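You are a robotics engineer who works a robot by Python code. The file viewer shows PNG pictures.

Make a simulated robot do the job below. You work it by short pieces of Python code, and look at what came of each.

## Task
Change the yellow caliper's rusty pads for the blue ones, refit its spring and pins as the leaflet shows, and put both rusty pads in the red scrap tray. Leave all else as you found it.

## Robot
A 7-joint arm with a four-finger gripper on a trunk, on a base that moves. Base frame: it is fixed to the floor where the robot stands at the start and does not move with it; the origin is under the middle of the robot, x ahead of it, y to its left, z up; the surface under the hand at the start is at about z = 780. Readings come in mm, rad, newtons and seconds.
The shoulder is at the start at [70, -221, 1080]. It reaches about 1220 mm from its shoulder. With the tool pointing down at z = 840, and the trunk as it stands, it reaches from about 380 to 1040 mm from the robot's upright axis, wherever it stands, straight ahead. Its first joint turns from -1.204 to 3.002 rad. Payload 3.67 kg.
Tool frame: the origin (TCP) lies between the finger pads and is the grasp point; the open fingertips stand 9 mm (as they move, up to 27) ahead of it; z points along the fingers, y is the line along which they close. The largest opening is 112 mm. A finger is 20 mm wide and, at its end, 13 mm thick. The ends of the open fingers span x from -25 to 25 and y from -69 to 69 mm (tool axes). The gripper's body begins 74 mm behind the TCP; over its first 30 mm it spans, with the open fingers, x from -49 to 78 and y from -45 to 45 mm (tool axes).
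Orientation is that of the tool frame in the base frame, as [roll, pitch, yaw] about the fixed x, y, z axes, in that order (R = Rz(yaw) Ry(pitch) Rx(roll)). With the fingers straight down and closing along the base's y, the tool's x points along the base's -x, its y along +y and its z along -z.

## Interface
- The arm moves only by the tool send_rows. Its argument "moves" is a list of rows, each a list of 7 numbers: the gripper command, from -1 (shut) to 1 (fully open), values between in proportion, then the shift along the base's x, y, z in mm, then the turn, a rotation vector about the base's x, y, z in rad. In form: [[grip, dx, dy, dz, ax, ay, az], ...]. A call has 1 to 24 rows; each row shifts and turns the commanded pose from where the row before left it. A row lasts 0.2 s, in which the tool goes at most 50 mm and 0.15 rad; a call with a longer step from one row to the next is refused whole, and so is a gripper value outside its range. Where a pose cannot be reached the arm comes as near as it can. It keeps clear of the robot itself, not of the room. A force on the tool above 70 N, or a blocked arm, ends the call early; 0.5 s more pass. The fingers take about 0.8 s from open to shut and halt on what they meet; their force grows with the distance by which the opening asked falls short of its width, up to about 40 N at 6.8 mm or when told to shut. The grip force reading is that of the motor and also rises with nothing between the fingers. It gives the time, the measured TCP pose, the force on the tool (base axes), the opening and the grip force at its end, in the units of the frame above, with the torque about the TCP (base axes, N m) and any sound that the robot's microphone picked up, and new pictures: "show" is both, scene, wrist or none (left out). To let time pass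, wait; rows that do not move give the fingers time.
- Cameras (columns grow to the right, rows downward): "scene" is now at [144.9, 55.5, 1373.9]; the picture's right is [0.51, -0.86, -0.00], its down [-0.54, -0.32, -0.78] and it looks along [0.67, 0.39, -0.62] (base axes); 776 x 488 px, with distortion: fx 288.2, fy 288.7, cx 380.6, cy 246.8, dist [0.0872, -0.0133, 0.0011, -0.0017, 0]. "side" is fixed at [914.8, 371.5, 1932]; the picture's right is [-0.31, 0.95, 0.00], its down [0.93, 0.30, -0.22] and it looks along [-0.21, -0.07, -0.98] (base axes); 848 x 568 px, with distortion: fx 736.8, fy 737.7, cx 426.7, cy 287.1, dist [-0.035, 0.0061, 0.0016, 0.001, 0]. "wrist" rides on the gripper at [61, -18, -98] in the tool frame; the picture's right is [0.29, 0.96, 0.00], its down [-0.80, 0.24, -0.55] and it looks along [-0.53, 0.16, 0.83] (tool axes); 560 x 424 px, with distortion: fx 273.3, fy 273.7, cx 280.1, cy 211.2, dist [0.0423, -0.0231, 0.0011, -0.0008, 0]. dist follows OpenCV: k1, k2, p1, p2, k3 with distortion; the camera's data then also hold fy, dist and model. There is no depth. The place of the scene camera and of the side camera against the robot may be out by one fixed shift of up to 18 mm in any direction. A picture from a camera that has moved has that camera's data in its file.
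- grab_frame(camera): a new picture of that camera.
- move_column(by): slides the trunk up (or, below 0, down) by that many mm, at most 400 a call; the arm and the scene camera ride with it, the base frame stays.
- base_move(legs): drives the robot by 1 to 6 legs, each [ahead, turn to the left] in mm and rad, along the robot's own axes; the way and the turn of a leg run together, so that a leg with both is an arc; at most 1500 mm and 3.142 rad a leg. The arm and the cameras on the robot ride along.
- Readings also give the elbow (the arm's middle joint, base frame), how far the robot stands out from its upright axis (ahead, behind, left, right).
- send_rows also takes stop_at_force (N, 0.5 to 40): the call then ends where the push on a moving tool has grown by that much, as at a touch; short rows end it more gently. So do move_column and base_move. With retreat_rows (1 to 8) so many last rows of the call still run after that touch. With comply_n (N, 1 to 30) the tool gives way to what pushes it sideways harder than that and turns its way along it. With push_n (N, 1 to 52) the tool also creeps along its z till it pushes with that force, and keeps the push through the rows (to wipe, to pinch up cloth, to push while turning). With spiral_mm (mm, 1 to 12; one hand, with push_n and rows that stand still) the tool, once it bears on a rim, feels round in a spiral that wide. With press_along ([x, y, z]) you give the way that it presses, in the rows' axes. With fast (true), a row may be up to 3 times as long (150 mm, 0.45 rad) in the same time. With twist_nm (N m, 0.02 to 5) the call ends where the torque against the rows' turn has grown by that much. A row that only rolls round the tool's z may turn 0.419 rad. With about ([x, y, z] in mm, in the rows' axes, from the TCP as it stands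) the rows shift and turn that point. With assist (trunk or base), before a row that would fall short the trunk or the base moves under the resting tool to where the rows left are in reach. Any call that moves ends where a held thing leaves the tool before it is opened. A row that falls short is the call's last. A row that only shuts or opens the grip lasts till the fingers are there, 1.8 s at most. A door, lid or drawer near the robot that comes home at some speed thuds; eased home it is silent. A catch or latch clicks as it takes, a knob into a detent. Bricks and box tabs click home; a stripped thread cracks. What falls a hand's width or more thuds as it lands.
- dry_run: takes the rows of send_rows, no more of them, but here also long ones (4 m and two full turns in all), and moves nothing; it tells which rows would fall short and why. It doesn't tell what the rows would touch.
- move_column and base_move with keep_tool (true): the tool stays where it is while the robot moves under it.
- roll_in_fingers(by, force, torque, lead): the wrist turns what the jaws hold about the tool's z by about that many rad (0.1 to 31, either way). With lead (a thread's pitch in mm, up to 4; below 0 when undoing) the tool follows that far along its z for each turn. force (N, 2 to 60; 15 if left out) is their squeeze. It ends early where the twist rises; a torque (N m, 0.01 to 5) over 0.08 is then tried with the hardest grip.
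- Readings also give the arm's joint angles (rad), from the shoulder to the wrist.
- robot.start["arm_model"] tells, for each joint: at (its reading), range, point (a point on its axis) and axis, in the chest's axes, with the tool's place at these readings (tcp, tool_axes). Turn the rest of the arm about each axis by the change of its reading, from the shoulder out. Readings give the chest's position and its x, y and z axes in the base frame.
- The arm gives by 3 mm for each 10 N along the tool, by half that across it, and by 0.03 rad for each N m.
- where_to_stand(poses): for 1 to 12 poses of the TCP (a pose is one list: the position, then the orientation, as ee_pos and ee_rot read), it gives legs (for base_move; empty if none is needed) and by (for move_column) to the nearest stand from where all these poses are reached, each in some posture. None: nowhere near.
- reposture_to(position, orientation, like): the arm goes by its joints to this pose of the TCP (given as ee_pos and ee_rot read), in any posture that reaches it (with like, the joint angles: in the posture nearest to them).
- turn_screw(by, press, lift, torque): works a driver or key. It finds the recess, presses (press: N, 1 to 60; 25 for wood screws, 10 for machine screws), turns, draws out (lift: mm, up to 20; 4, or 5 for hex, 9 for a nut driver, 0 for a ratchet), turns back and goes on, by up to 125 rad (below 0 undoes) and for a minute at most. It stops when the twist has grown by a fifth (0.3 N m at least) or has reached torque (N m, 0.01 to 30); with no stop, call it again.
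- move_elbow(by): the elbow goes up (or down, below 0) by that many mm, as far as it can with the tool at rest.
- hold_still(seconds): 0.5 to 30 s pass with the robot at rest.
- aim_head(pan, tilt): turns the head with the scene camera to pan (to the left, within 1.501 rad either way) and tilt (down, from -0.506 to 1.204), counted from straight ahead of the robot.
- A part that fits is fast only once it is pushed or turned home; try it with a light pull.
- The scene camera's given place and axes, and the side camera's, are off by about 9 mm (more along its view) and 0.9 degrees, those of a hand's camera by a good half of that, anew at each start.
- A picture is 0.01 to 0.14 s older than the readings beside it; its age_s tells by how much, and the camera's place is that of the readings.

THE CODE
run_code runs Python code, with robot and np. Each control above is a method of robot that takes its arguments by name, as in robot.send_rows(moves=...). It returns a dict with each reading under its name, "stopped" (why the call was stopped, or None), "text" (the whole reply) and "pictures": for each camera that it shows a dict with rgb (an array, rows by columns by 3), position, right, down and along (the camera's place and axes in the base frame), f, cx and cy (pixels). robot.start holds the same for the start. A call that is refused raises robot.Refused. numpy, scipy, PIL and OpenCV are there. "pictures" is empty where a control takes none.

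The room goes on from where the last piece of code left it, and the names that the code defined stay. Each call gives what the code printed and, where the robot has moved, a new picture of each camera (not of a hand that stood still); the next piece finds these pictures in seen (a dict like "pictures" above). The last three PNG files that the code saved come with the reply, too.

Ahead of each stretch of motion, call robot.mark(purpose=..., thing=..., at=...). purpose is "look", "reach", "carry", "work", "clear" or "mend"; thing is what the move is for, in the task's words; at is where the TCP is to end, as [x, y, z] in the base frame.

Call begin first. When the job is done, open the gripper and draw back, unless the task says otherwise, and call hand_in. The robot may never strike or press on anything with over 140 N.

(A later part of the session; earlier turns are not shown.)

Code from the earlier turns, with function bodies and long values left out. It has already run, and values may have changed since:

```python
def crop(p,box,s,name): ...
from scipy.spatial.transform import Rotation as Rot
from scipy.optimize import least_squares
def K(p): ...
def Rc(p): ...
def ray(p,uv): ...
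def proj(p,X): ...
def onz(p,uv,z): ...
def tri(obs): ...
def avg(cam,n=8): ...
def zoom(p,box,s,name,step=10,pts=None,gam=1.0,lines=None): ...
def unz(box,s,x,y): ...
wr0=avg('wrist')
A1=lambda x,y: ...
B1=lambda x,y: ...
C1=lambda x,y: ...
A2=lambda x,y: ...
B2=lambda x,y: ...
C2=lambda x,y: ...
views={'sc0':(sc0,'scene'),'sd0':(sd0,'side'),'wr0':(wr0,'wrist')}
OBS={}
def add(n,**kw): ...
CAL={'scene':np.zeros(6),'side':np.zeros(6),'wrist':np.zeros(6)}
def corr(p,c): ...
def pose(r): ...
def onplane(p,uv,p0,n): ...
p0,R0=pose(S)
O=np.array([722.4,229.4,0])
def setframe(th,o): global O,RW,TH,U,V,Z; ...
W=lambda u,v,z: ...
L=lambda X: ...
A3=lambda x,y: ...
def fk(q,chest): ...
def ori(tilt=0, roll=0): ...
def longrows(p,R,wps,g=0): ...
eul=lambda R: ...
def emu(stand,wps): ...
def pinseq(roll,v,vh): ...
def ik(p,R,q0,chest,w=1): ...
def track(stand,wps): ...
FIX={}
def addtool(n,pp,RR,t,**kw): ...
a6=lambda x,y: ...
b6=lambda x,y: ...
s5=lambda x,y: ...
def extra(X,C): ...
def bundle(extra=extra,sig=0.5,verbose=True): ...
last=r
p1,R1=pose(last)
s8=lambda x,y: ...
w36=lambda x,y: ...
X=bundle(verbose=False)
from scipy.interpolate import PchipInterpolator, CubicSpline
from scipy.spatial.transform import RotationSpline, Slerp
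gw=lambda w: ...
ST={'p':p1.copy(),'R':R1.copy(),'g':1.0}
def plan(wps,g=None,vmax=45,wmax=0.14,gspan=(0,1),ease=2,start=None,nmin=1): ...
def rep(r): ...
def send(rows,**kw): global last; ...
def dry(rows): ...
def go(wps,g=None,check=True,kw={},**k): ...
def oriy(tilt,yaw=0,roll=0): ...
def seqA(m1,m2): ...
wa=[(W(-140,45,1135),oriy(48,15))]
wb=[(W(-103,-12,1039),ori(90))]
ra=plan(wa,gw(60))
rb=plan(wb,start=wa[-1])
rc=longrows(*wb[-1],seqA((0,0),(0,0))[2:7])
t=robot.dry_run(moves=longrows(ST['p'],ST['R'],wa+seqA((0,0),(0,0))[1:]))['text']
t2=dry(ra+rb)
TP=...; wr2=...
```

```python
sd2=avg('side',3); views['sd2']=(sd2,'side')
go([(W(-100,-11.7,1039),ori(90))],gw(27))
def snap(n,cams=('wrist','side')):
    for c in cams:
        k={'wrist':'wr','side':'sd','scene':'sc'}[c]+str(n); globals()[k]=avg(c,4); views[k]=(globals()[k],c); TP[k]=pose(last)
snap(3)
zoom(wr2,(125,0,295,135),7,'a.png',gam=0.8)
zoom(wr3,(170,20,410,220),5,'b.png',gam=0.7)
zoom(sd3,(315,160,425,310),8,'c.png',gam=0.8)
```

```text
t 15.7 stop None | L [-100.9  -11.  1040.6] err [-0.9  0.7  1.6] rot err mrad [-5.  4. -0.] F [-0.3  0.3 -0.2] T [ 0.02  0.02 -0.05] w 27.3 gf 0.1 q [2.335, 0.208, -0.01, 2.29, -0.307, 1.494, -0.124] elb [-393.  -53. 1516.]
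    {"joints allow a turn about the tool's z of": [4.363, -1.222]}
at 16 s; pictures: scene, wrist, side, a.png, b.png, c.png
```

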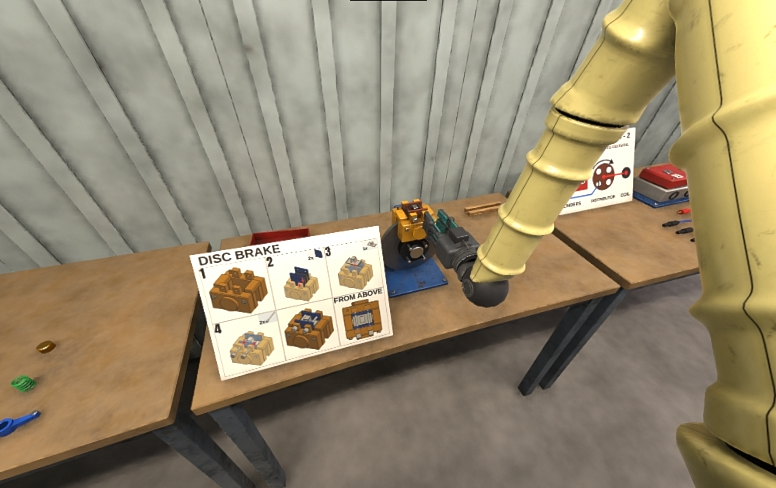

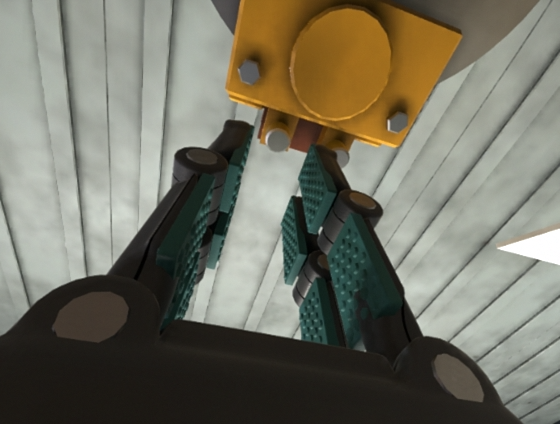

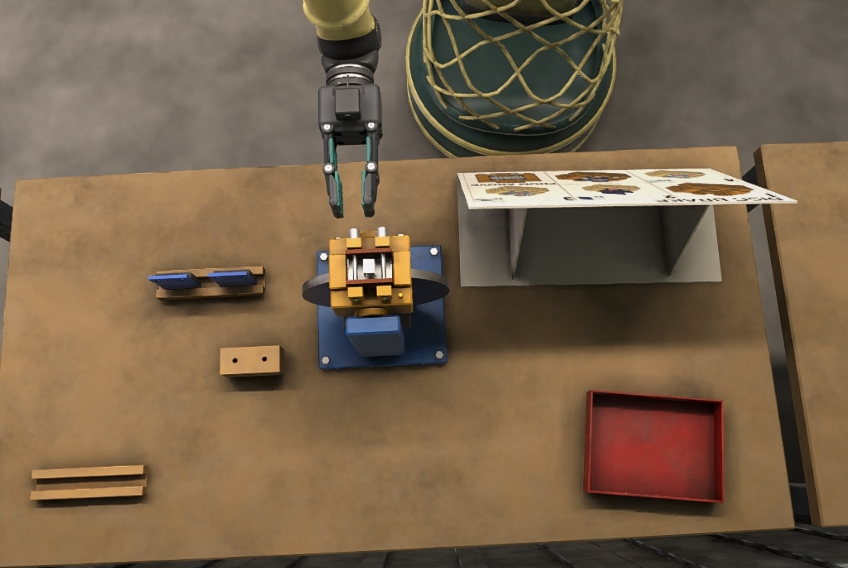

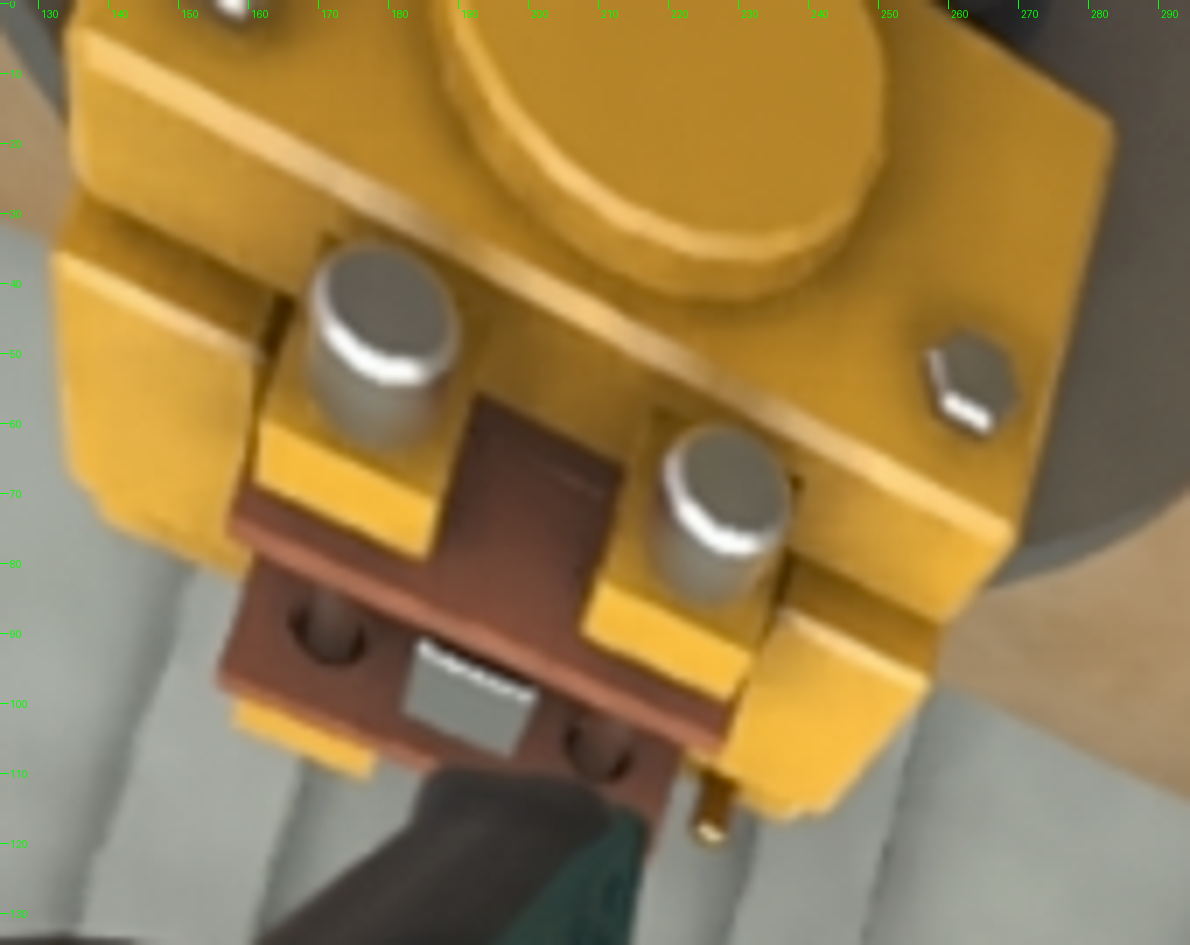

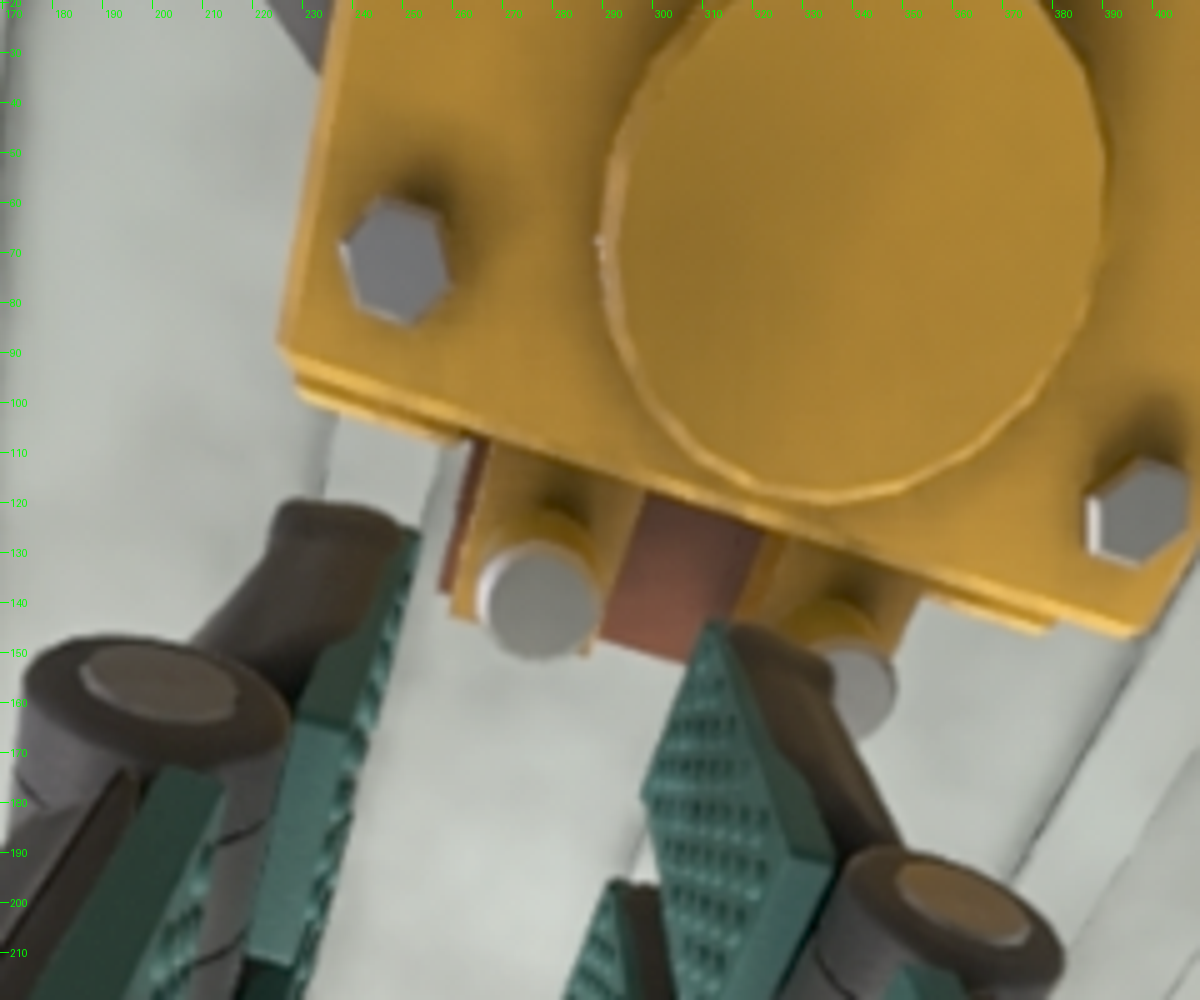

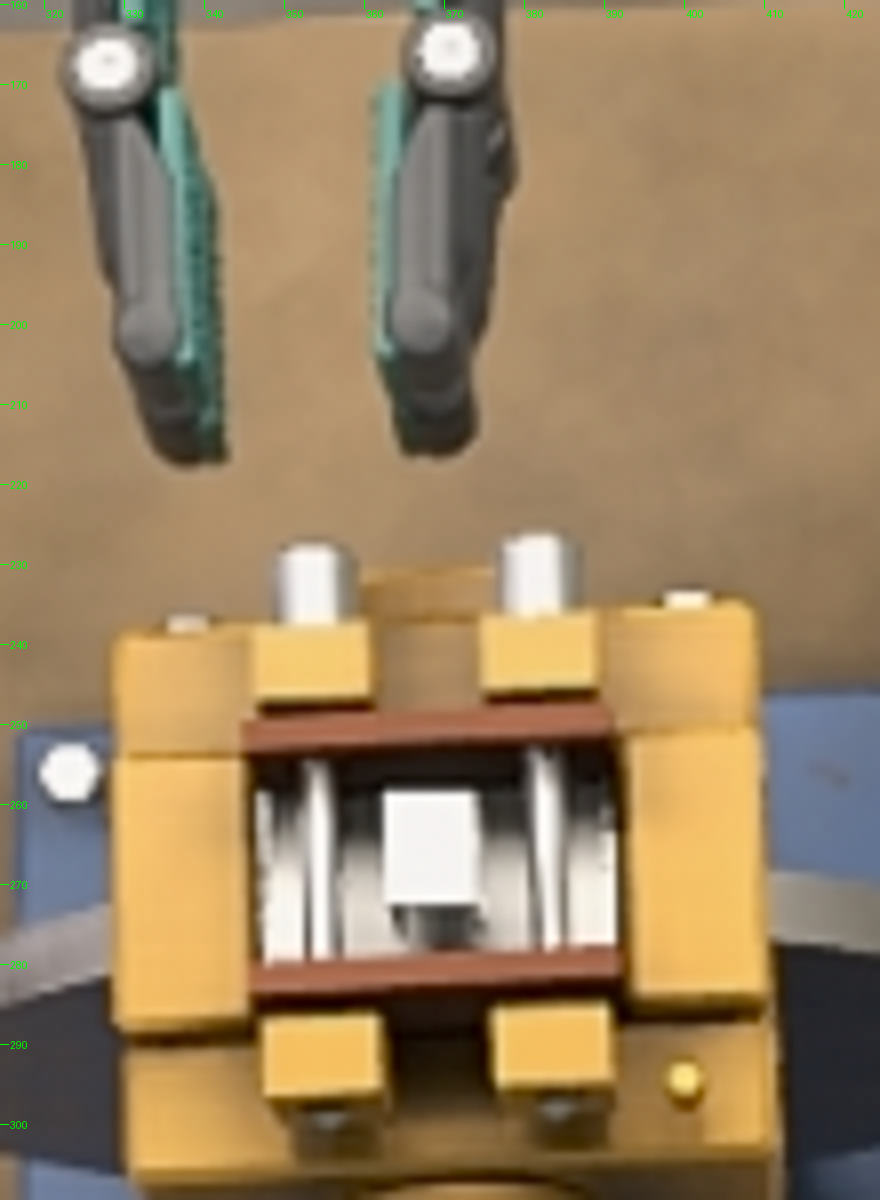

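```python
a=lambda x,y:unz((125,0),7,x,y); b=lambda x,y:unz((170,20),5,x,y); c=lambda x,y:unz((315,160),8,x,y)
add('headR',wr2=a(387,300),wr3=b(539,603)); add('headL',wr2=a(731,478),wr3=b(843,693))
add('cbL',wr2=a(975,370),wr3=b(1141,511),sc0=A3(210,728)); add('cbR',wr3=b(396,261),sc0=A3(880,792),wr0=C1(474,670))
add('lugFR',wr2=a(347,489)); add('lugFL',wr2=a(667,642)); add('nip',wr2=a(708,835))
for n,w_,s_,d_ in [('knobFL',(535,693),(522,312),(556,306)),('knobFR',(418,646),(648,320),(475,309)),('knobBL',(513,756),(524,240),(559,404)),('knobBR',(402,708),(645,248),(477,407)),('padF_L',(722,750),(355,340),(677,245)),('padF_R',(230,522),(825,380),(354,261))]:
    add(n,wr2=a(*w_),sc0=A3(*s_),sd0=B1(*d_))
pp,RR=TP['wr3']
addtool('g1',pp,RR,(25,-13.6,27),wr3=b(420,531),sd0=c(229,461))
addtool('g2',pp,RR,(25,13.6,27),wr3=b(708,621),sd0=c(401,455))
addtool('g3',pp,RR,(5,13.6,27),wr3=b(640,795)); addtool('g4',pp,RR,(-5,13.6,27),wr3=b(610,881))
addtool('g5',pp,RR,(-25,-13.6,27),sd0=c(194,361)); addtool('g6',pp,RR,(-25,13.6,27),sd0=c(374,356))
PV={}
def cam(v): return corr(views[v][0],CAL[views[v][1]]+PV.get(v,0))
def bundle(extra=extra,sig=0.4,verbose=True):
    names=[n for n in OBS if len(OBS[n])>=2 or n in FIX]; cams=list(CAL)
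    X0=[FIX[n] if n in FIX else tri([(cam(v),uv) for v,uv in OBS[n].items()])[0] for n in names]
    byv={v:[(i,OBS[n][v]) for i,n in enumerate(names) if v in OBS[n]] for v in views}; byv={v:l for v,l in byv.items() if l}
    pv=[v for v in byv if views[v][1]!='side']; keys=cams+pv
    x0=np.concatenate([CAL[c] for c in cams]+[PV.get(v,np.zeros(6)) for v in pv]+X0); nc=6*len(keys)
    def f(x):
        C={c:x[6*i:6*i+6] for i,c in enumerate(keys)}; X=x[nc:].reshape(-1,3); r=[]
        for c in cams:
            k=0.55 if c=='wrist' else 1
            r+= [C[c][:3]/(3 if c=='wrist' else 9),C[c][3:]/(0.009*k)]
        for v in pv:
            k=3 if v in('sc0','wr0','sc1') else 1
            r+=[C[v][:3]/(0.3*k),C[v][3:]/(0.001*k)]
        for v,Lv in byv.items():
            q=corr(views[v][0],C[views[v][1]]+C.get(v,0))
            r.append(((proj(q,X[[i for i,_ in Lv]])-np.array([u for _,u in Lv]))/sig).ravel())
        if extra: r.append(np.array(extra(dict(zip(names,X)),C)))
        return np.concatenate(r)
    s=least_squares(f,x0,x_scale='jac',loss='soft_l1',f_scale=2,max_nfev=30)
    for i,c in enumerate(keys): (CAL if c in cams else PV)[c]=s.x[6*i:6*i+6]
    X=dict(zip(names,s.x[nc:].reshape(-1,3)))
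    for i,c in enumerate(keys): print(c,s.x[6*i:6*i+3].round(1),(s.x[6*i+3:6*i+6]*1000).round(1))
    if verbose:
        for n in names: print(n,L(X[n]).round(1),{v:tuple(np.round(proj(cam(v),X[n])[0]-uv,1).tolist()) for v,uv in OBS[n].items()},(X[n]-FIX[n]).round(1) if n in FIX else '')
    return X
X=bundle()
for a_,b_ in [('boltFL','boltFR'),('lugFL','lugFR'),('lugBL','lugFL'),('lugBR','lugFR'),('holeL','holeR'),('padLl','padRr'),('cbL','cbR'),('boltBL','boltFL')]:
    d=X[a_]-X[b_]; print(a_,b_,np.linalg.norm(d).round(1),np.degrees(np.arctan2(d[1],d[0])).round(2))
for k in ('wr2','wr3'):
    pp,RR=TP[k]; print(RR.T@(views[k][0]['position']-pp),Rot.from_matrix(Rc(views[k][0])@RR).as_rotvec())
print(R0.T@(wr0['position']-p0),Rot.from_matrix(Rc(wr0)@R0).as_rotvec())
g=robot.grab_frame(camera='wrist'); print(g['text'])
```

```text
scene [-7.8 -1.6 11.3] [7.3 0.3 8.1]
side [7.  4.6 4.8] [-8.6  2.4  7.7]
wrist [ 5.2  0.7 -1.7] [-2.8 -4.3  3.4]
sc0 [ 0.2 -0.1  0.3] [0.4 0.1 0.3]
wr0 [-1.3  0.4 -0.4] [-2.1 -2.6 -0.7]
sc1 [-0.2  0.1 -0.2] [ 0.4 -0.1  0.6]
wr1 [-0.1  0.  -0. ] [0.1 0.4 0.1]
wr2 [-0.1  0.1 -0. ] [0.3 0.2 0.3]
wr3 [ 0.4 -0.2  0. ] [-0.2 -0.5 -0.2]
boltFL [-86.5  94.  794.5] {'sc0': (0.2, 0.2), 'sd0': (-0.0, -0.1), 'wr0': (0.0, 0.2), 'sc1': (-0.3, 0.0)} 
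boltFR [-85.4 -82.1 794.5] {'sc0': (-0.3, -0.0), 'sd0': (-0.0, 0.0), 'wr0': (-0.1, -0.3), 'sc1': (-0.1, 0.1), 'wr1': (-0.3, 0.3)} 
calFTR [ -47.4  -45.  1009.3] {'sc0': (0.2, -0.1), 'sd0': (-0.1, 0.2), 'wr0': (0.2, -0.2), 'sc1': (0.0, -0.1)} 
nip [  33.3   44.7 1022.1] {'sc0': (0.1, -0.1), 'sd0': (0.1, -0.0), 'wr2': (-0.0, -0.0)} 
lugFL [ -34.2   24.5 1033.6] {'sc0': (-0.1, -0.3), 'sd0': (0.0, -0.1), 'sc1': (-0.1, 0.2), 'wr2': (-0.1, -0.1)} 
lugFR [ -34.   -11.3 1033.4] {'sc0': (-0.2, -0.2), 'sd0': (0.0, -0.1), 'sc1': (-0.1, 0.0), 'wr2': (-0.1, -0.0)} 
lugBL [  29.5   24.7 1033.6] {'sc0': (0.1, 0.1), 'sd0': (-0.0, -0.0), 'sc1': (-0.1, -0.0)} 
lugBR [  29.6  -11.1 1033.5] {'sc0': (-0.1, 0.1), 'sd0': (-0.1, 0.0), 'sc1': (-0.1, 0.1)} 
holeL [  77.7 -170.4  818.4] {'sc0': (0.2, 0.0), 'sd0': (0.0, 0.0), 'wr0': (0.1, 0.0), 'sc1': (-0.1, 0.0)} 
holeR [  78.  -215.3  817.8] {'sc0': (0.2, -0.1), 'sd0': (0.0, 0.0), 'wr0': (0.0, -0.2), 'sc1': (-0.1, -0.1)} 
blkFL [  57.9 -147.3  818.3] {'sc0': (0.2, -0.1), 'sd0': (-0.0, 0.0), 'wr0': (0.1, -0.1)} 
blkFR [  58.4 -237.9  818.5] {'sc0': (-0.1, -0.1), 'sd0': (0.1, 0.1), 'wr0': (-0.1, -0.1), 'sc1': (0.2, -0.0)} 
blkBL [  97.9 -147.3  817.8] {'sc0': (-0.4, -0.3), 'sd0': (-0.1, 0.0), 'wr0': (-0.2, -0.2)} 
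blkBR [  98.2 -237.6  818. ] {'sc0': (0.1, -0.2), 'sd0': (0.1, 0.1), 'wr0': (-0.0, -0.2), 'sc1': (0.0, -0.1)} 
padLl [ -46.3 -188.2  861. ] {'sc0': (0.2, -0.3), 'sd0': (0.1, 0.1), 'wr0': (0.0, -0.1), 'sc1': (0.2, -0.2), 'wr1': (0.1, -0.2)} 
padLr [ -46.1 -247.3  861.4] {'sc0': (-0.2, -0.0), 'sd0': (-0.4, -0.1), 'wr0': (0.3, -0.0), 'sc1': (-0.1, 0.1)} 
padRl [ -46.  -278.2  860.9] {'sc0': (-0.2, -0.1), 'sd0': (0.2, 0.1), 'wr0': (-0.2, -0.0), 'sc1': (0.5, -0.1)} 
padRr [ -46.  -337.4  861. ] {'sc0': (-0.2, -0.0), 'sd0': (-0.1, -0.0), 'wr0': (-0.0, -0.0), 'sc1': (-0.0, 0.1)} 
rackFL [ -73.2 -178.   798. ] {'sc0': (-0.0, 0.6), 'sd0': (0.0, -0.2), 'wr0': (0.0, 0.7)} 
rackFR [ -72.7 -347.6  798.2] {'sc0': (-0.0, 0.3), 'sd0': (-0.0, -0.2), 'wr0': (0.0, 0.4)} 
f1 [-224.  -183.1 1193. ] {'wr0': (-0.2, -0.0), 'sc0': (-0.6, -0.1)} [-0.1 -0.3 -0.1]
f2 [-205.1 -190.1 1193. ] {'wr0': (0.0, -0.0)} [ 0. -0.  0.]
f3 [-196.1 -193.7 1192.9] {'wr0': (0.0, 0.0)} [-0.3 -0.1 -0.1]
f4 [-177.  -200.9 1193. ] {'wr0': (0.1, -0.1), 'sc0': (0.3, -0.2), 'sd0': (0.1, 0.2)} [0.1 0.  0. ]
f5 [-183.5  -78.2 1192.6] {'wr0': (0.1, 0.1), 'sc0': (0.3, 0.1)} [-0.2  0.2 -0.4]
f6 [-164.5  -85.6 1193.1] {'wr0': (-0.0, -0.0)} [0.1 0.1 0.1]
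f7 [-155.9  -88.3 1192.9] {'wr0': (-0.1, 0.1)} [-0.9  0.7 -0.1]
f8 [-136.9  -96.2 1192.8] {'wr0': (-0.0, 0.1)} [-0.3  0.2 -0.2]
boltBL [ 79.8  95.1 793.9] {'wr1': (-0.1, -0.1), 'sd0': (0.1, 0.0)} 
headR [ -55.3  -11.7 1025. ] {'wr2': (-0.3, -0.0), 'wr3': (0.2, 0.0)} 
headL [ -55.2   24.4 1024.8] {'wr2': (0.2, 0.0), 'wr3': (-0.1, -0.0)} 
cbL [-53.4  47.  997.1] {'wr2': (-0.1, 0.1), 'wr3': (0.0, 0.0), 'sc0': (0.0, 0.3)} 
cbR [-53.  -34.8 997.6] {'wr3': (0.0, -0.0), 'sc0': (0.4, 0.1), 'wr0': (0.2, 0.1)} 
knobFL [ -11.7   13.7 1035.1] {'wr2': (0.2, 0.2), 'sc0': (0.3, 0.4), 'sd0': (-0.2, 0.0)} 
knobFR [ -11.7   -0.5 1035.7] {'wr2': (-0.1, 0.1), 'sc0': (-0.2, 0.2), 'sd0': (-0.0, 0.0)} 
knobBL [   6.5   14.  1035.5] {'wr2': (0.1, 0.1), 'sc0': (0.2, 0.2), 'sd0': (-0.0, 0.0)} 
knobBR [   6.4   -0.4 1035.6] {'wr2': (-0.1, 0.1), 'sc0': (-0.1, 0.2), 'sd0': (0.1, 0.0)} 
padF_L [ -21.7   35.6 1036.6] {'wr2': (0.1, -0.1), 'sc0': (-0.3, -0.4), 'sd0': (-0.4, 0.0)} 
padF_R [ -21.5  -21.9 1036.1] {'wr2': (0.1, -0.0), 'sc0': (0.1, -0.2), 'sd0': (-0.0, -0.0)} 
g1 [ -74.2  -26.  1015.7] {'wr3': (0.2, 0.0), 'sd0': (-0.2, 0.0)} [ 0.3 -1.2  0.1]
g2 [ -74.     2.6 1015.7] {'wr3': (-0.1, -0.1), 'sd0': (0.2, -0.1)} [-0.1  0.1  0.3]
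g3 [ -73.9    2.6 1035.4] {'wr3': (-0.0, 0.0)} [ 0.   0.  -0.1]
g4 [ -74.2    2.8 1045.9] {'wr3': (-0.0, -0.1)} [-0.4  0.1  0.5]
g5 [ -73.7  -25.2 1065.6] {'sd0': (0.3, -0.0)} [ 0.3 -0.6  0. ]
g6 [ -73.5    2.3 1065.4] {'sd0': (0.1, -0.1)} [ 0.4 -0.2 -0.1]
boltFL boltFR 176.1 111.49
lugFL lugFR 35.8 111.43
lugBL lugFL 63.7 21.29
lugBR lugFR 63.6 21.29
holeL holeR 44.9 111.42
padLl padRr 149.1 111.26
cbL cbR 81.7 111.41
boltBL boltFL 166.2 21.54
[ 61.821 -17.483 -97.761] [ 0.504  0.375 -1.242]
[  62.143  -19.069 -100.007] [ 0.502  0.377 -1.238]
[ 62.087 -17.976 -97.531] [ 0.507  0.375 -1.237]
taken
at 16 s; pictures: none, as the robot has not moved
```

```python
oldO,oldRW=O.copy(),RW.copy()
cen=np.mean([X[n] for n in ('lugFL','lugFR','lugBL','lugBR')],0); cen[2]=0
setframe(np.radians(21.38),cen); print(O)
for n in ['headR','headL','lugFL','lugFR','lugBL','holeL','holeR','knobFL','knobBR','padF_L','padF_R','padLl','padLr','padRl','padRr']: print(n,L(X[n]).round(1))
# camera in tool frame, fitted on the fingers
Rn=Rot.from_rotvec([0.504,0.376,-1.239]).as_matrix(); CTn=dict(wr0); CTn['position']=np.array([61.3,-18,-98.]); CTn['right'],CTn['down'],CTn['along']=Rn
tp=[((25,-56,9),'f1'),((5,-56,9),'f2'),((-5,-56,9),'f3'),((-25,-56,9),'f4'),((25,56,9),'f5'),((5,56,9),'f6'),((-5,56,9),'f7'),((-25,56,9),'f8')]
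T_=[np.array(t,float) for t,n in tp]+[np.array(t,float) for t in [(25,-13.6,27),(25,13.6,27),(5,13.6,27),(-5,13.6,27)]]
U_=[OBS[n]['wr0'] for t,n in tp]+[OBS[n]['wr3'] for n in ('g1','g2','g3','g4')]
s=least_squares(lambda c:np.r_[((proj(corr(CTn,c),T_)-U_)/0.8).ravel(),(c[3:]-CAL['wrist'][3:])/0.003],CAL['wrist'],x_scale='jac'); print(s.x,(s.fun[:24]*.8).round(1))
CT=corr(CTn,s.x); print(CT['position'])
def toolpose(v):
    q=cam(v) if isinstance(v,str) else v; R=Rc(q).T@Rc(CT); return q['position']-R@CT['position'],R
pp,RR=toolpose('wr3'); print('tool by cam',L(pp),Rot.from_matrix(RR@ST['R'].T).as_rotvec()@RW*1000,'cmd',L(ST['p']),'read',L(TP['wr3'][0]))
print('head in tool',RR.T@(X['headR']-pp))
print([robot.grab_frame(camera='wrist')['pictures']['wrist']['position'] for i in range(3)],seen['wrist']['position'])
```

```text
[717.848 234.821   0.   ]
headR [ -53.   -18.1 1025. ]
headL [ -52.8   17.9 1024.8]
lugFL [ -31.8   18.  1033.6]
lugFR [ -31.8  -17.9 1033.4]
lugBL [  31.9   17.8 1033.6]
holeL [  79.3 -177.4  818.4]
holeR [  79.4 -222.3  817.8]
knobFL [  -9.4    7.1 1035.1]
knobBR [   8.6   -7.2 1035.6]
padF_L [ -19.3   29.  1036.6]
padF_R [ -19.3  -28.6 1036.1]
padLl [ -44.8 -194.8  861. ]
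padLr [ -44.8 -253.8  861.4]
padRl [ -44.9 -284.7  860.9]
padRr [ -45.1 -343.9  861. ]
[ 4.86   0.335 -1.692 -0.003 -0.004  0.002] [-0.   0.4 -0.2 -0.1  0.1  0.9  0.  -0.3  0.3  0.3  0.5 -0.6 -1.6  1.
  0.2  0.6  1.7 -0.2 -0.3 -1.3 -0.4  0.2 -0.4 -0.9]
[ 63.333 -13.534 -99.589]
tool by cam [-100.725  -17.805 1039.766] [-6.238  3.054 -2.298] cmd [ -97.784  -18.006 1039.   ] read [ -98.662  -17.348 1040.6  ]
head in tool [14.58   0.059 47.733]
[array([545.8, 128.5, 978.9]), array([545.8, 128.5, 978.9]), array([545.8, 128.5, 978.9])] [545.8 128.5 978.9]
at 16 s; pictures: none, as the robot has not moved
```

```python
robot.mark(purpose='reach',thing="right pin",at=(ST['p']+32*U).tolist())
rows=plan([(ST['p']+32*U,ori(90))],vmax=14)+[[-1,0,0,0,0,0,0]]
send(rows); snap(4)
zoom(wr4,(190,70,390,270),5,'a.png',gam=0.7)
zoom(sd4,(315,170,425,310),8,'b.png',gam=0.8)
```

```text
t 17.5 stop None | L [ -65.   -18.1 1040.9] err [ 0.8 -0.1  1.9] rot err mrad [ 0.  6. -2.] F [ 0.6 -1.3 -0.5] T [-0.03  0.06 -0.08] w 13.9 gf 39.9 q [2.323, 0.199, 0.009, 2.22, -0.293, 1.435, -0.108] elb [-385.  -55. 1510.]
    {"joints allow a turn about the tool's z of": [5.061, -1.222]}
at 18 s; pictures: scene, wrist, side, a.png, b.png
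```

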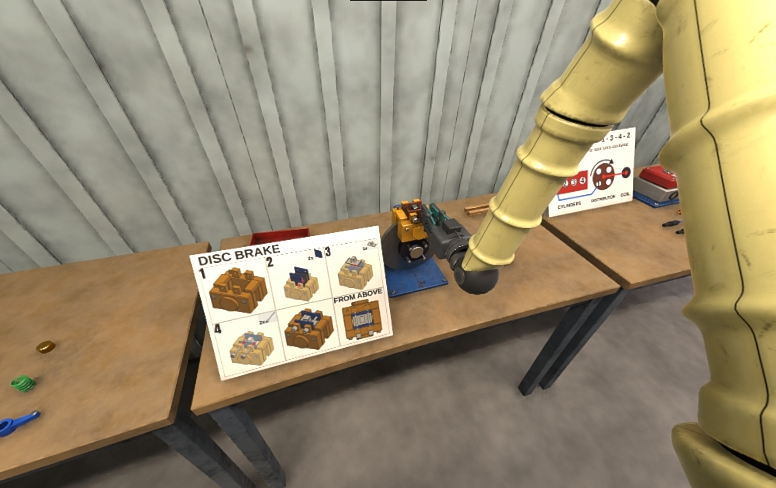

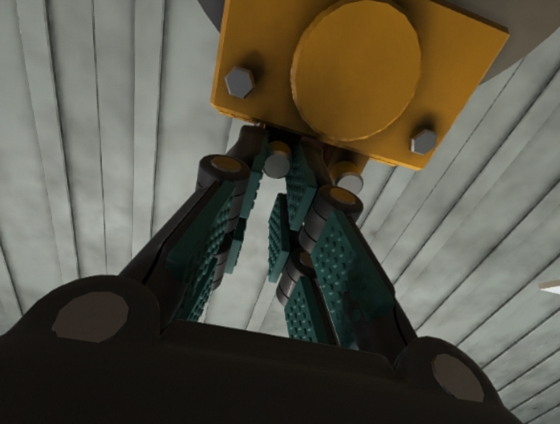

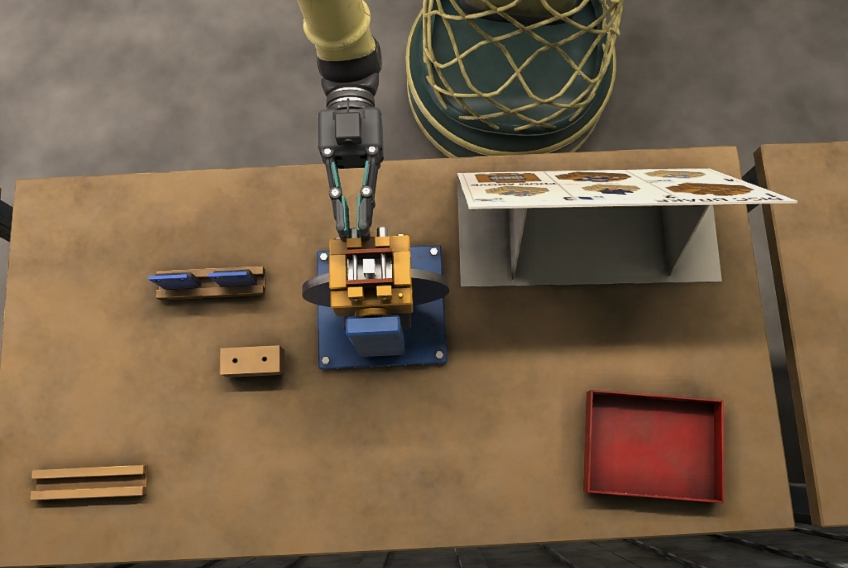

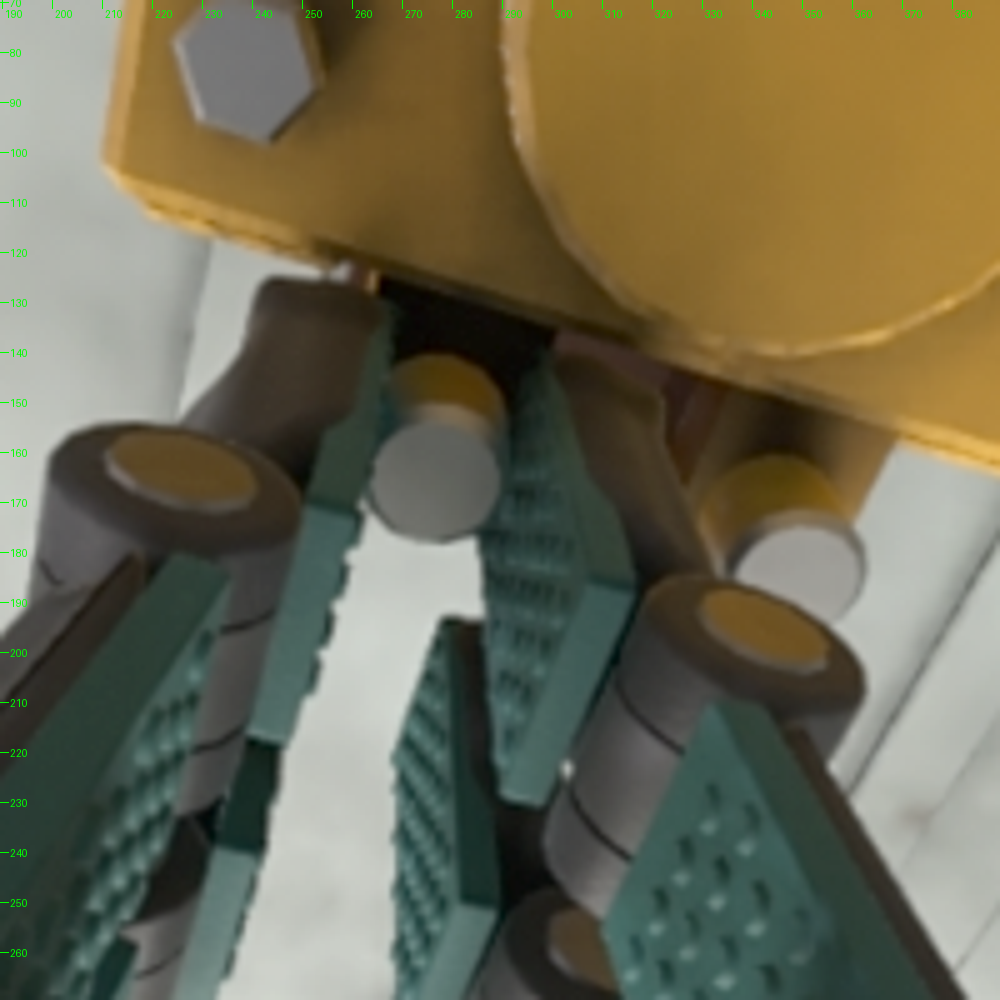

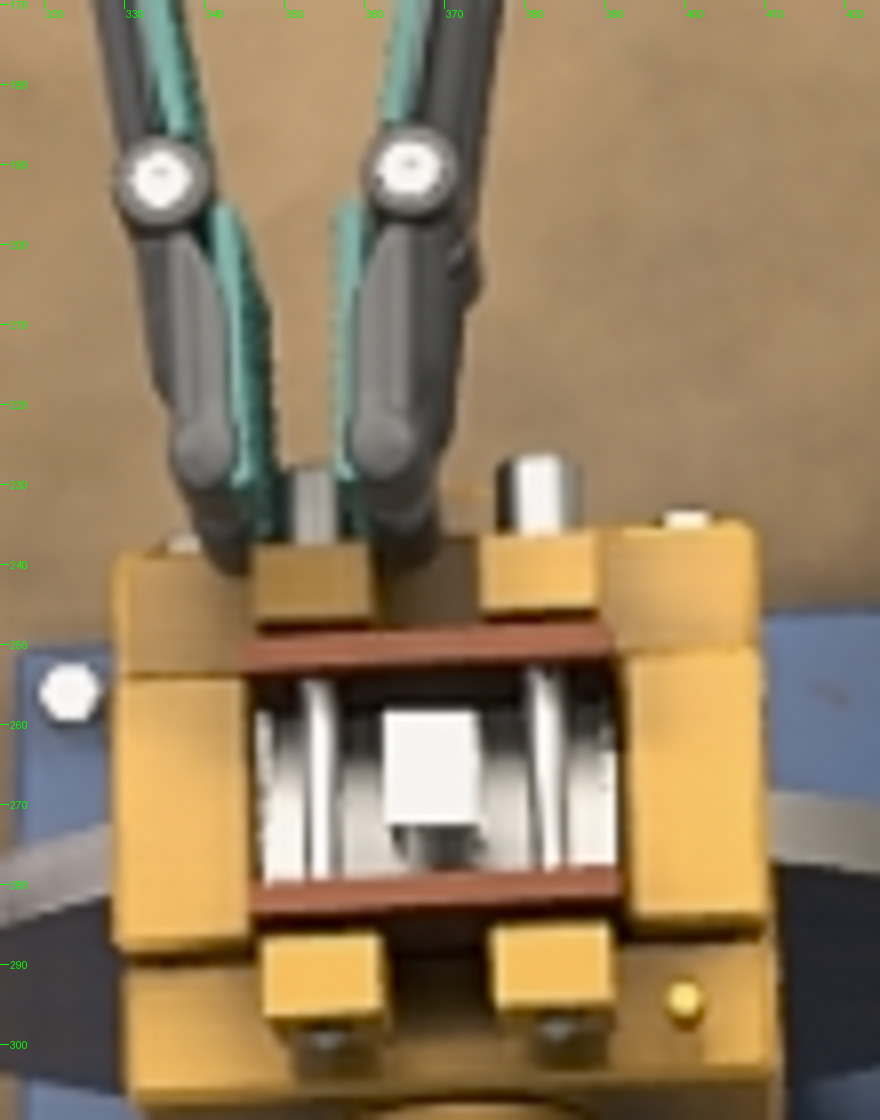

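```python
GR=ST['p'].copy()
robot.mark(purpose='work',thing="right pin",at=(GR-92*U).tolist())
r=send(plan([(GR-24*U,ori(90))],vmax=5,ease=0),stop_at_force=35)
if not r['stopped'] and abs(np.array(r['ft_force'])@U)<12 and r['width']>12:
    r=send(plan([(GR-92*U,ori(90))],vmax=12,ease=1))
snap(5)
zoom(wr5,(220,70,360,210),7,'a.png',gam=0.7)
zoom(sd5,(315,130,425,310),6,'b.png',gam=0.8)
```

```text
t 19.0 stop None | L [ -87.2  -17.7 1038.7] err [ 2.6  0.3 -0.3] rot err mrad [ 2.  0. -2.] F [ 7.6  0.  -0.1] T [-0.01 -0.03 -0.06] w 13.9 gf 40.0 q [2.33, 0.208, -0.003, 2.265, -0.309, 1.478, -0.115] elb [-390.  -60. 1512.]
    {"joints allow a turn about the tool's z of": [4.363, -1.222]}
t 20.8 stop None | L [-157.7  -17.1 1040.3] err [0.  0.9 1.3] rot err mrad [ 1.  3. -2.] F [-0.4 -0.3 -0.2] T [ 0.01  0.04 -0.01] w 13.9 gf 39.7 q [2.347, 0.223, -0.054, 2.409, -0.353, 1.602, -0.136] elb [-399.  -71. 1520.]
    {"joints allow a turn about the tool's z of": [4.189, -1.222], 'heard': 'pop'}
at 21 s; pictures: scene, wrist, side, a.png, b.png
```

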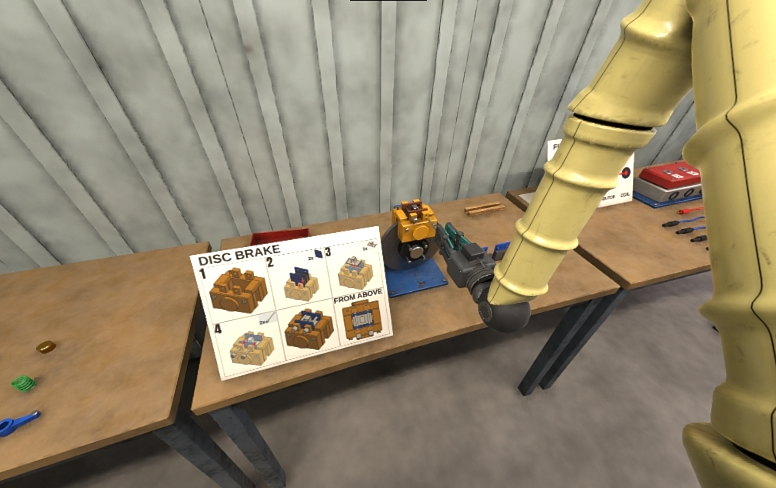

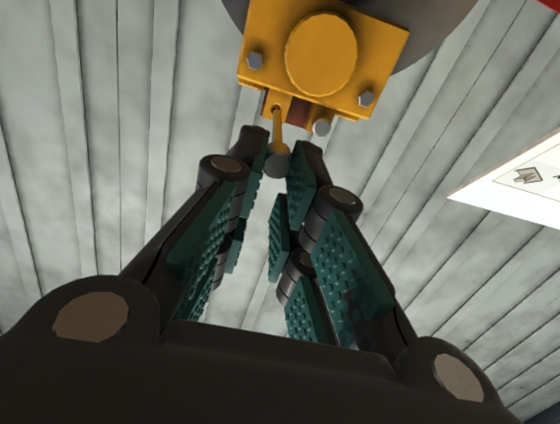

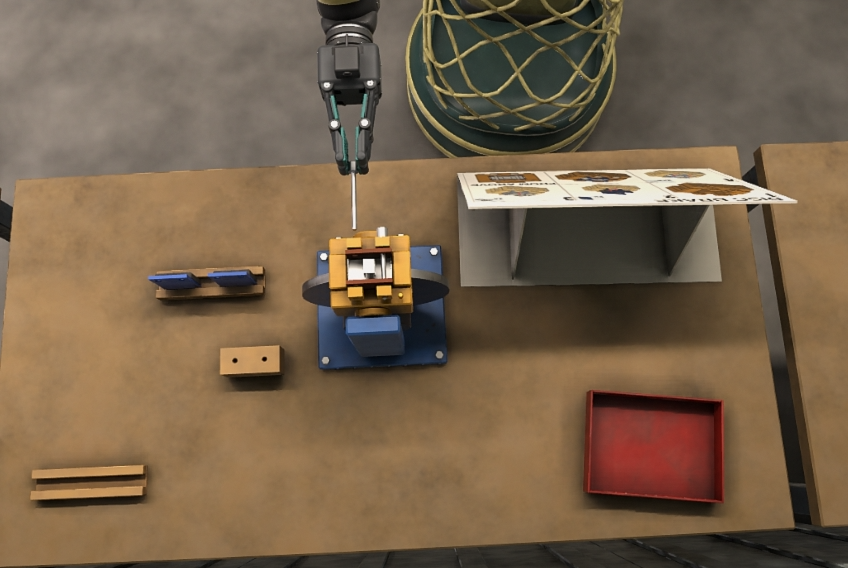

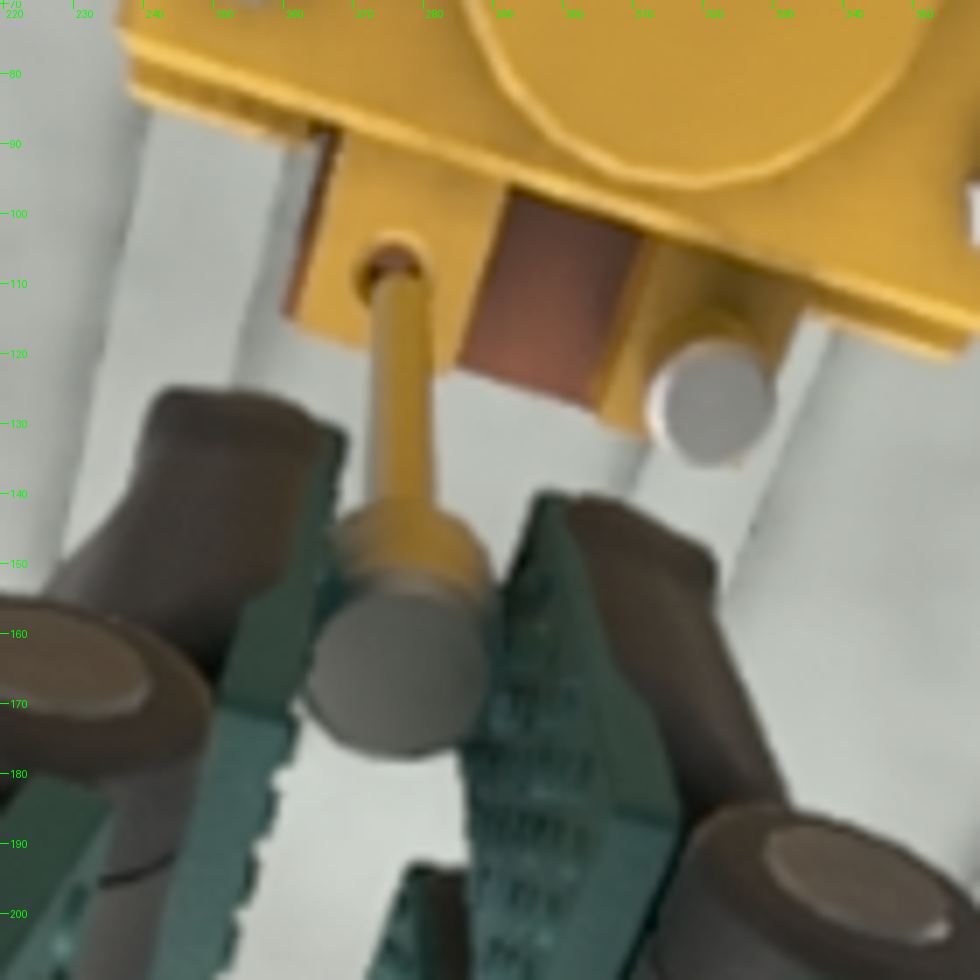

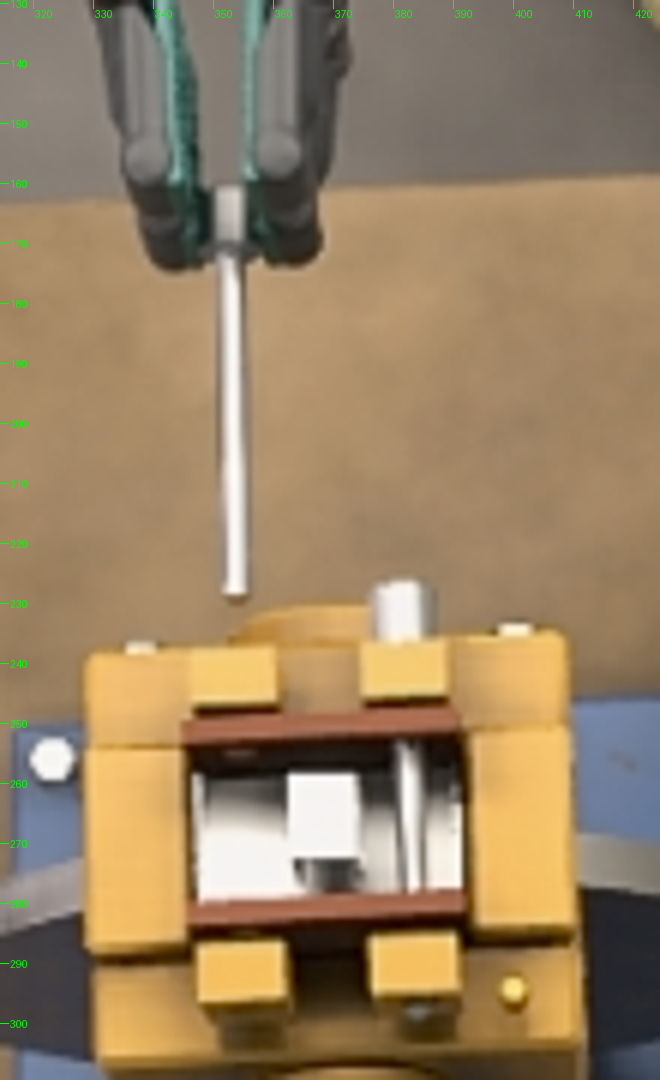

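```python
w7=lambda x,y:unz((220,70),7,x,y); s6=lambda x,y:unz((315,130),6,x,y)
sd=cam('sd0')
print('side tip',L(onz(sd,s6(235,598),1027)),'head end',L(onz(sd,s6(230,184),1031)),'shaft mid',L(onz(sd,s6(232,300),1025)))
ez=np.array([0,0,1.])
tipR0=onplane(CT,w7(398,296),(0,0,106),ez); headR0=onplane(CT,w7(398,676),(0,0,14),ez); print(tipR0,headR0)
print('hole',L(onplane(cam('wr5'),w7(393,268),W(-38.3,0,0),U)),'headL',L(onplane(cam('wr5'),w7(712,403),W(-53,0,0),U)))
tgt=W(79.4,-222.3,818+20)-ori(0)@tipR0
robot.mark(purpose='carry',thing="right pin",at=(tgt-50*Z).tolist())
go([(W(-160,-90,1050),ori(72)),(W(-70,-190,1030),ori(42)),(tgt+25*Z-20*U,ori(7)),(tgt,ori(0))],vmax=40,wmax=0.13)
snap(6)
zoom(wr6,(200,30,400,200),5,'a.png',gam=0.7,pts=proj(cam('wr6'),[X['holeR'],X['holeL']]))
```

```text
side tip [ -51.359  -17.808 1027.   ] head end [-144.078  -16.239 1031.   ] shaft mid [-119.647  -16.976 1025.   ]
[ 15.064  -1.366 106.   ] [14.222 -0.162 14.   ]
hole [ -38.3    -18.011 1024.641] headL [ -53.      17.545 1024.638]
t 24.1 stop None | L [  93.1 -220.2  942.5] err [-1.4  0.7 -1.5] rot err mrad [ 2. -4.  0.] F [ 0.3  0.1 -0.5] T [ 0.   -0.02 -0.01] w 13.9 gf 39.7 q [1.986, 0.431, 0.414, 0.991, -0.62, -1.107, -0.077] elb [-348. -165. 1354.]
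    {"joints allow a turn about the tool's z of": [3.665, -3.142]}
at 24 s; pictures: scene, wrist, side, a.png
```

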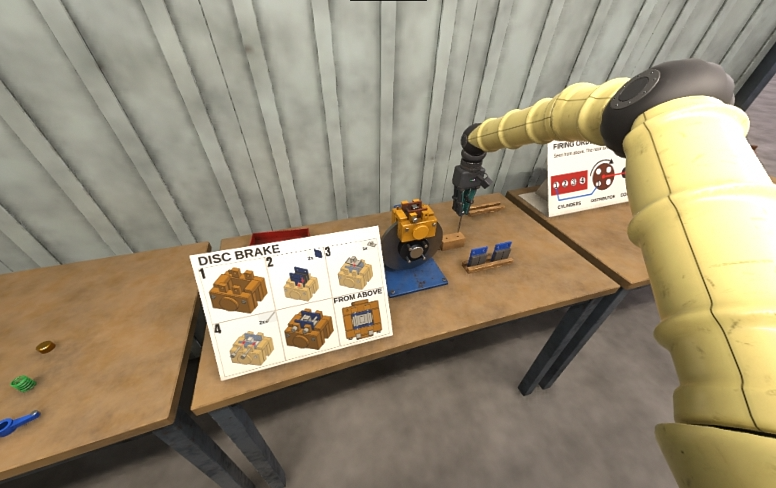

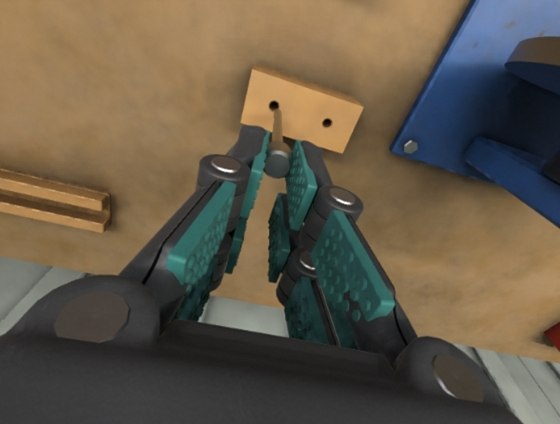

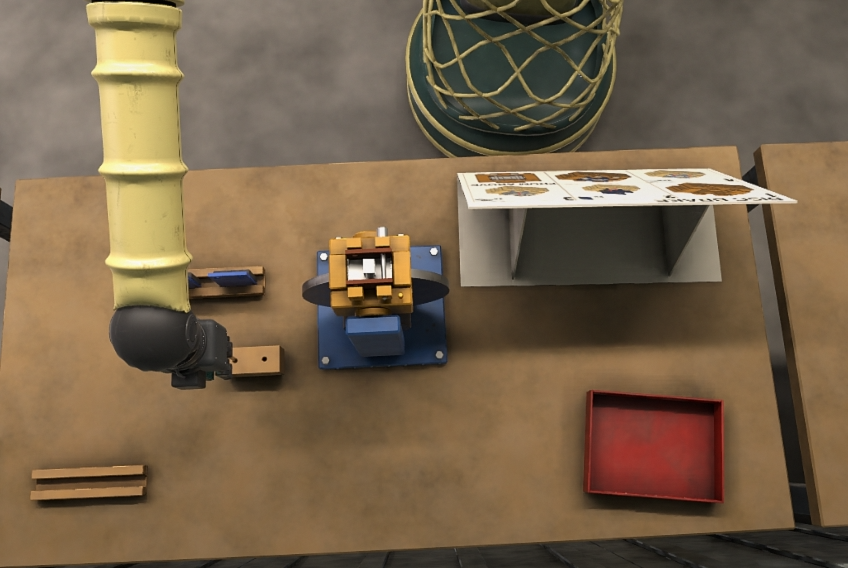

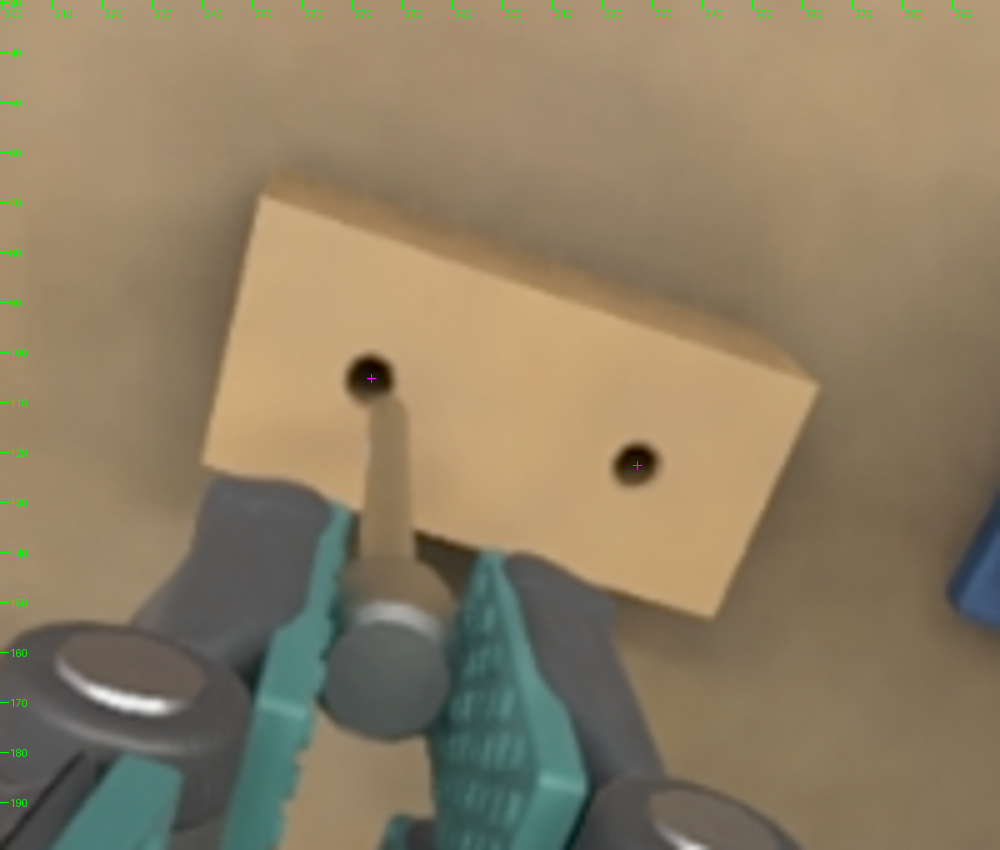

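```python
w5=lambda x,y:unz((200,30),5,x,y)
for n,q in dict(holeR=(370,379),holeL=(636,465),blkFR=(261,194),blkFL=(821,385),blkBR=(202,463),blkBL=(713,619)).items(): add(n,wr6=w5(*q))
tip=onplane(CT,w5(389,414),(0,0,106),ez); pp,RR=toolpose('wr6'); print(tip,L(pp),L(ST['p']))
hole=onz(cam('wr6'),w5(370,379),818); d=(hole-(pp+RR@tip))@RW; print(L(hole),d, 'pin dir',(RR@(tip-headR0))@RW/92)
```

```text
[ 14.921  -0.611 106.   ] [  93.61  -219.006  943.022] [  94.464 -220.934  944.   ]
[  79.395 -222.452  818.   ] [  0.373  -3.093 -18.974] pin dir [-0.004 -0.002 -1.   ]
at 24 s; pictures: none, as the robot has not moved
```

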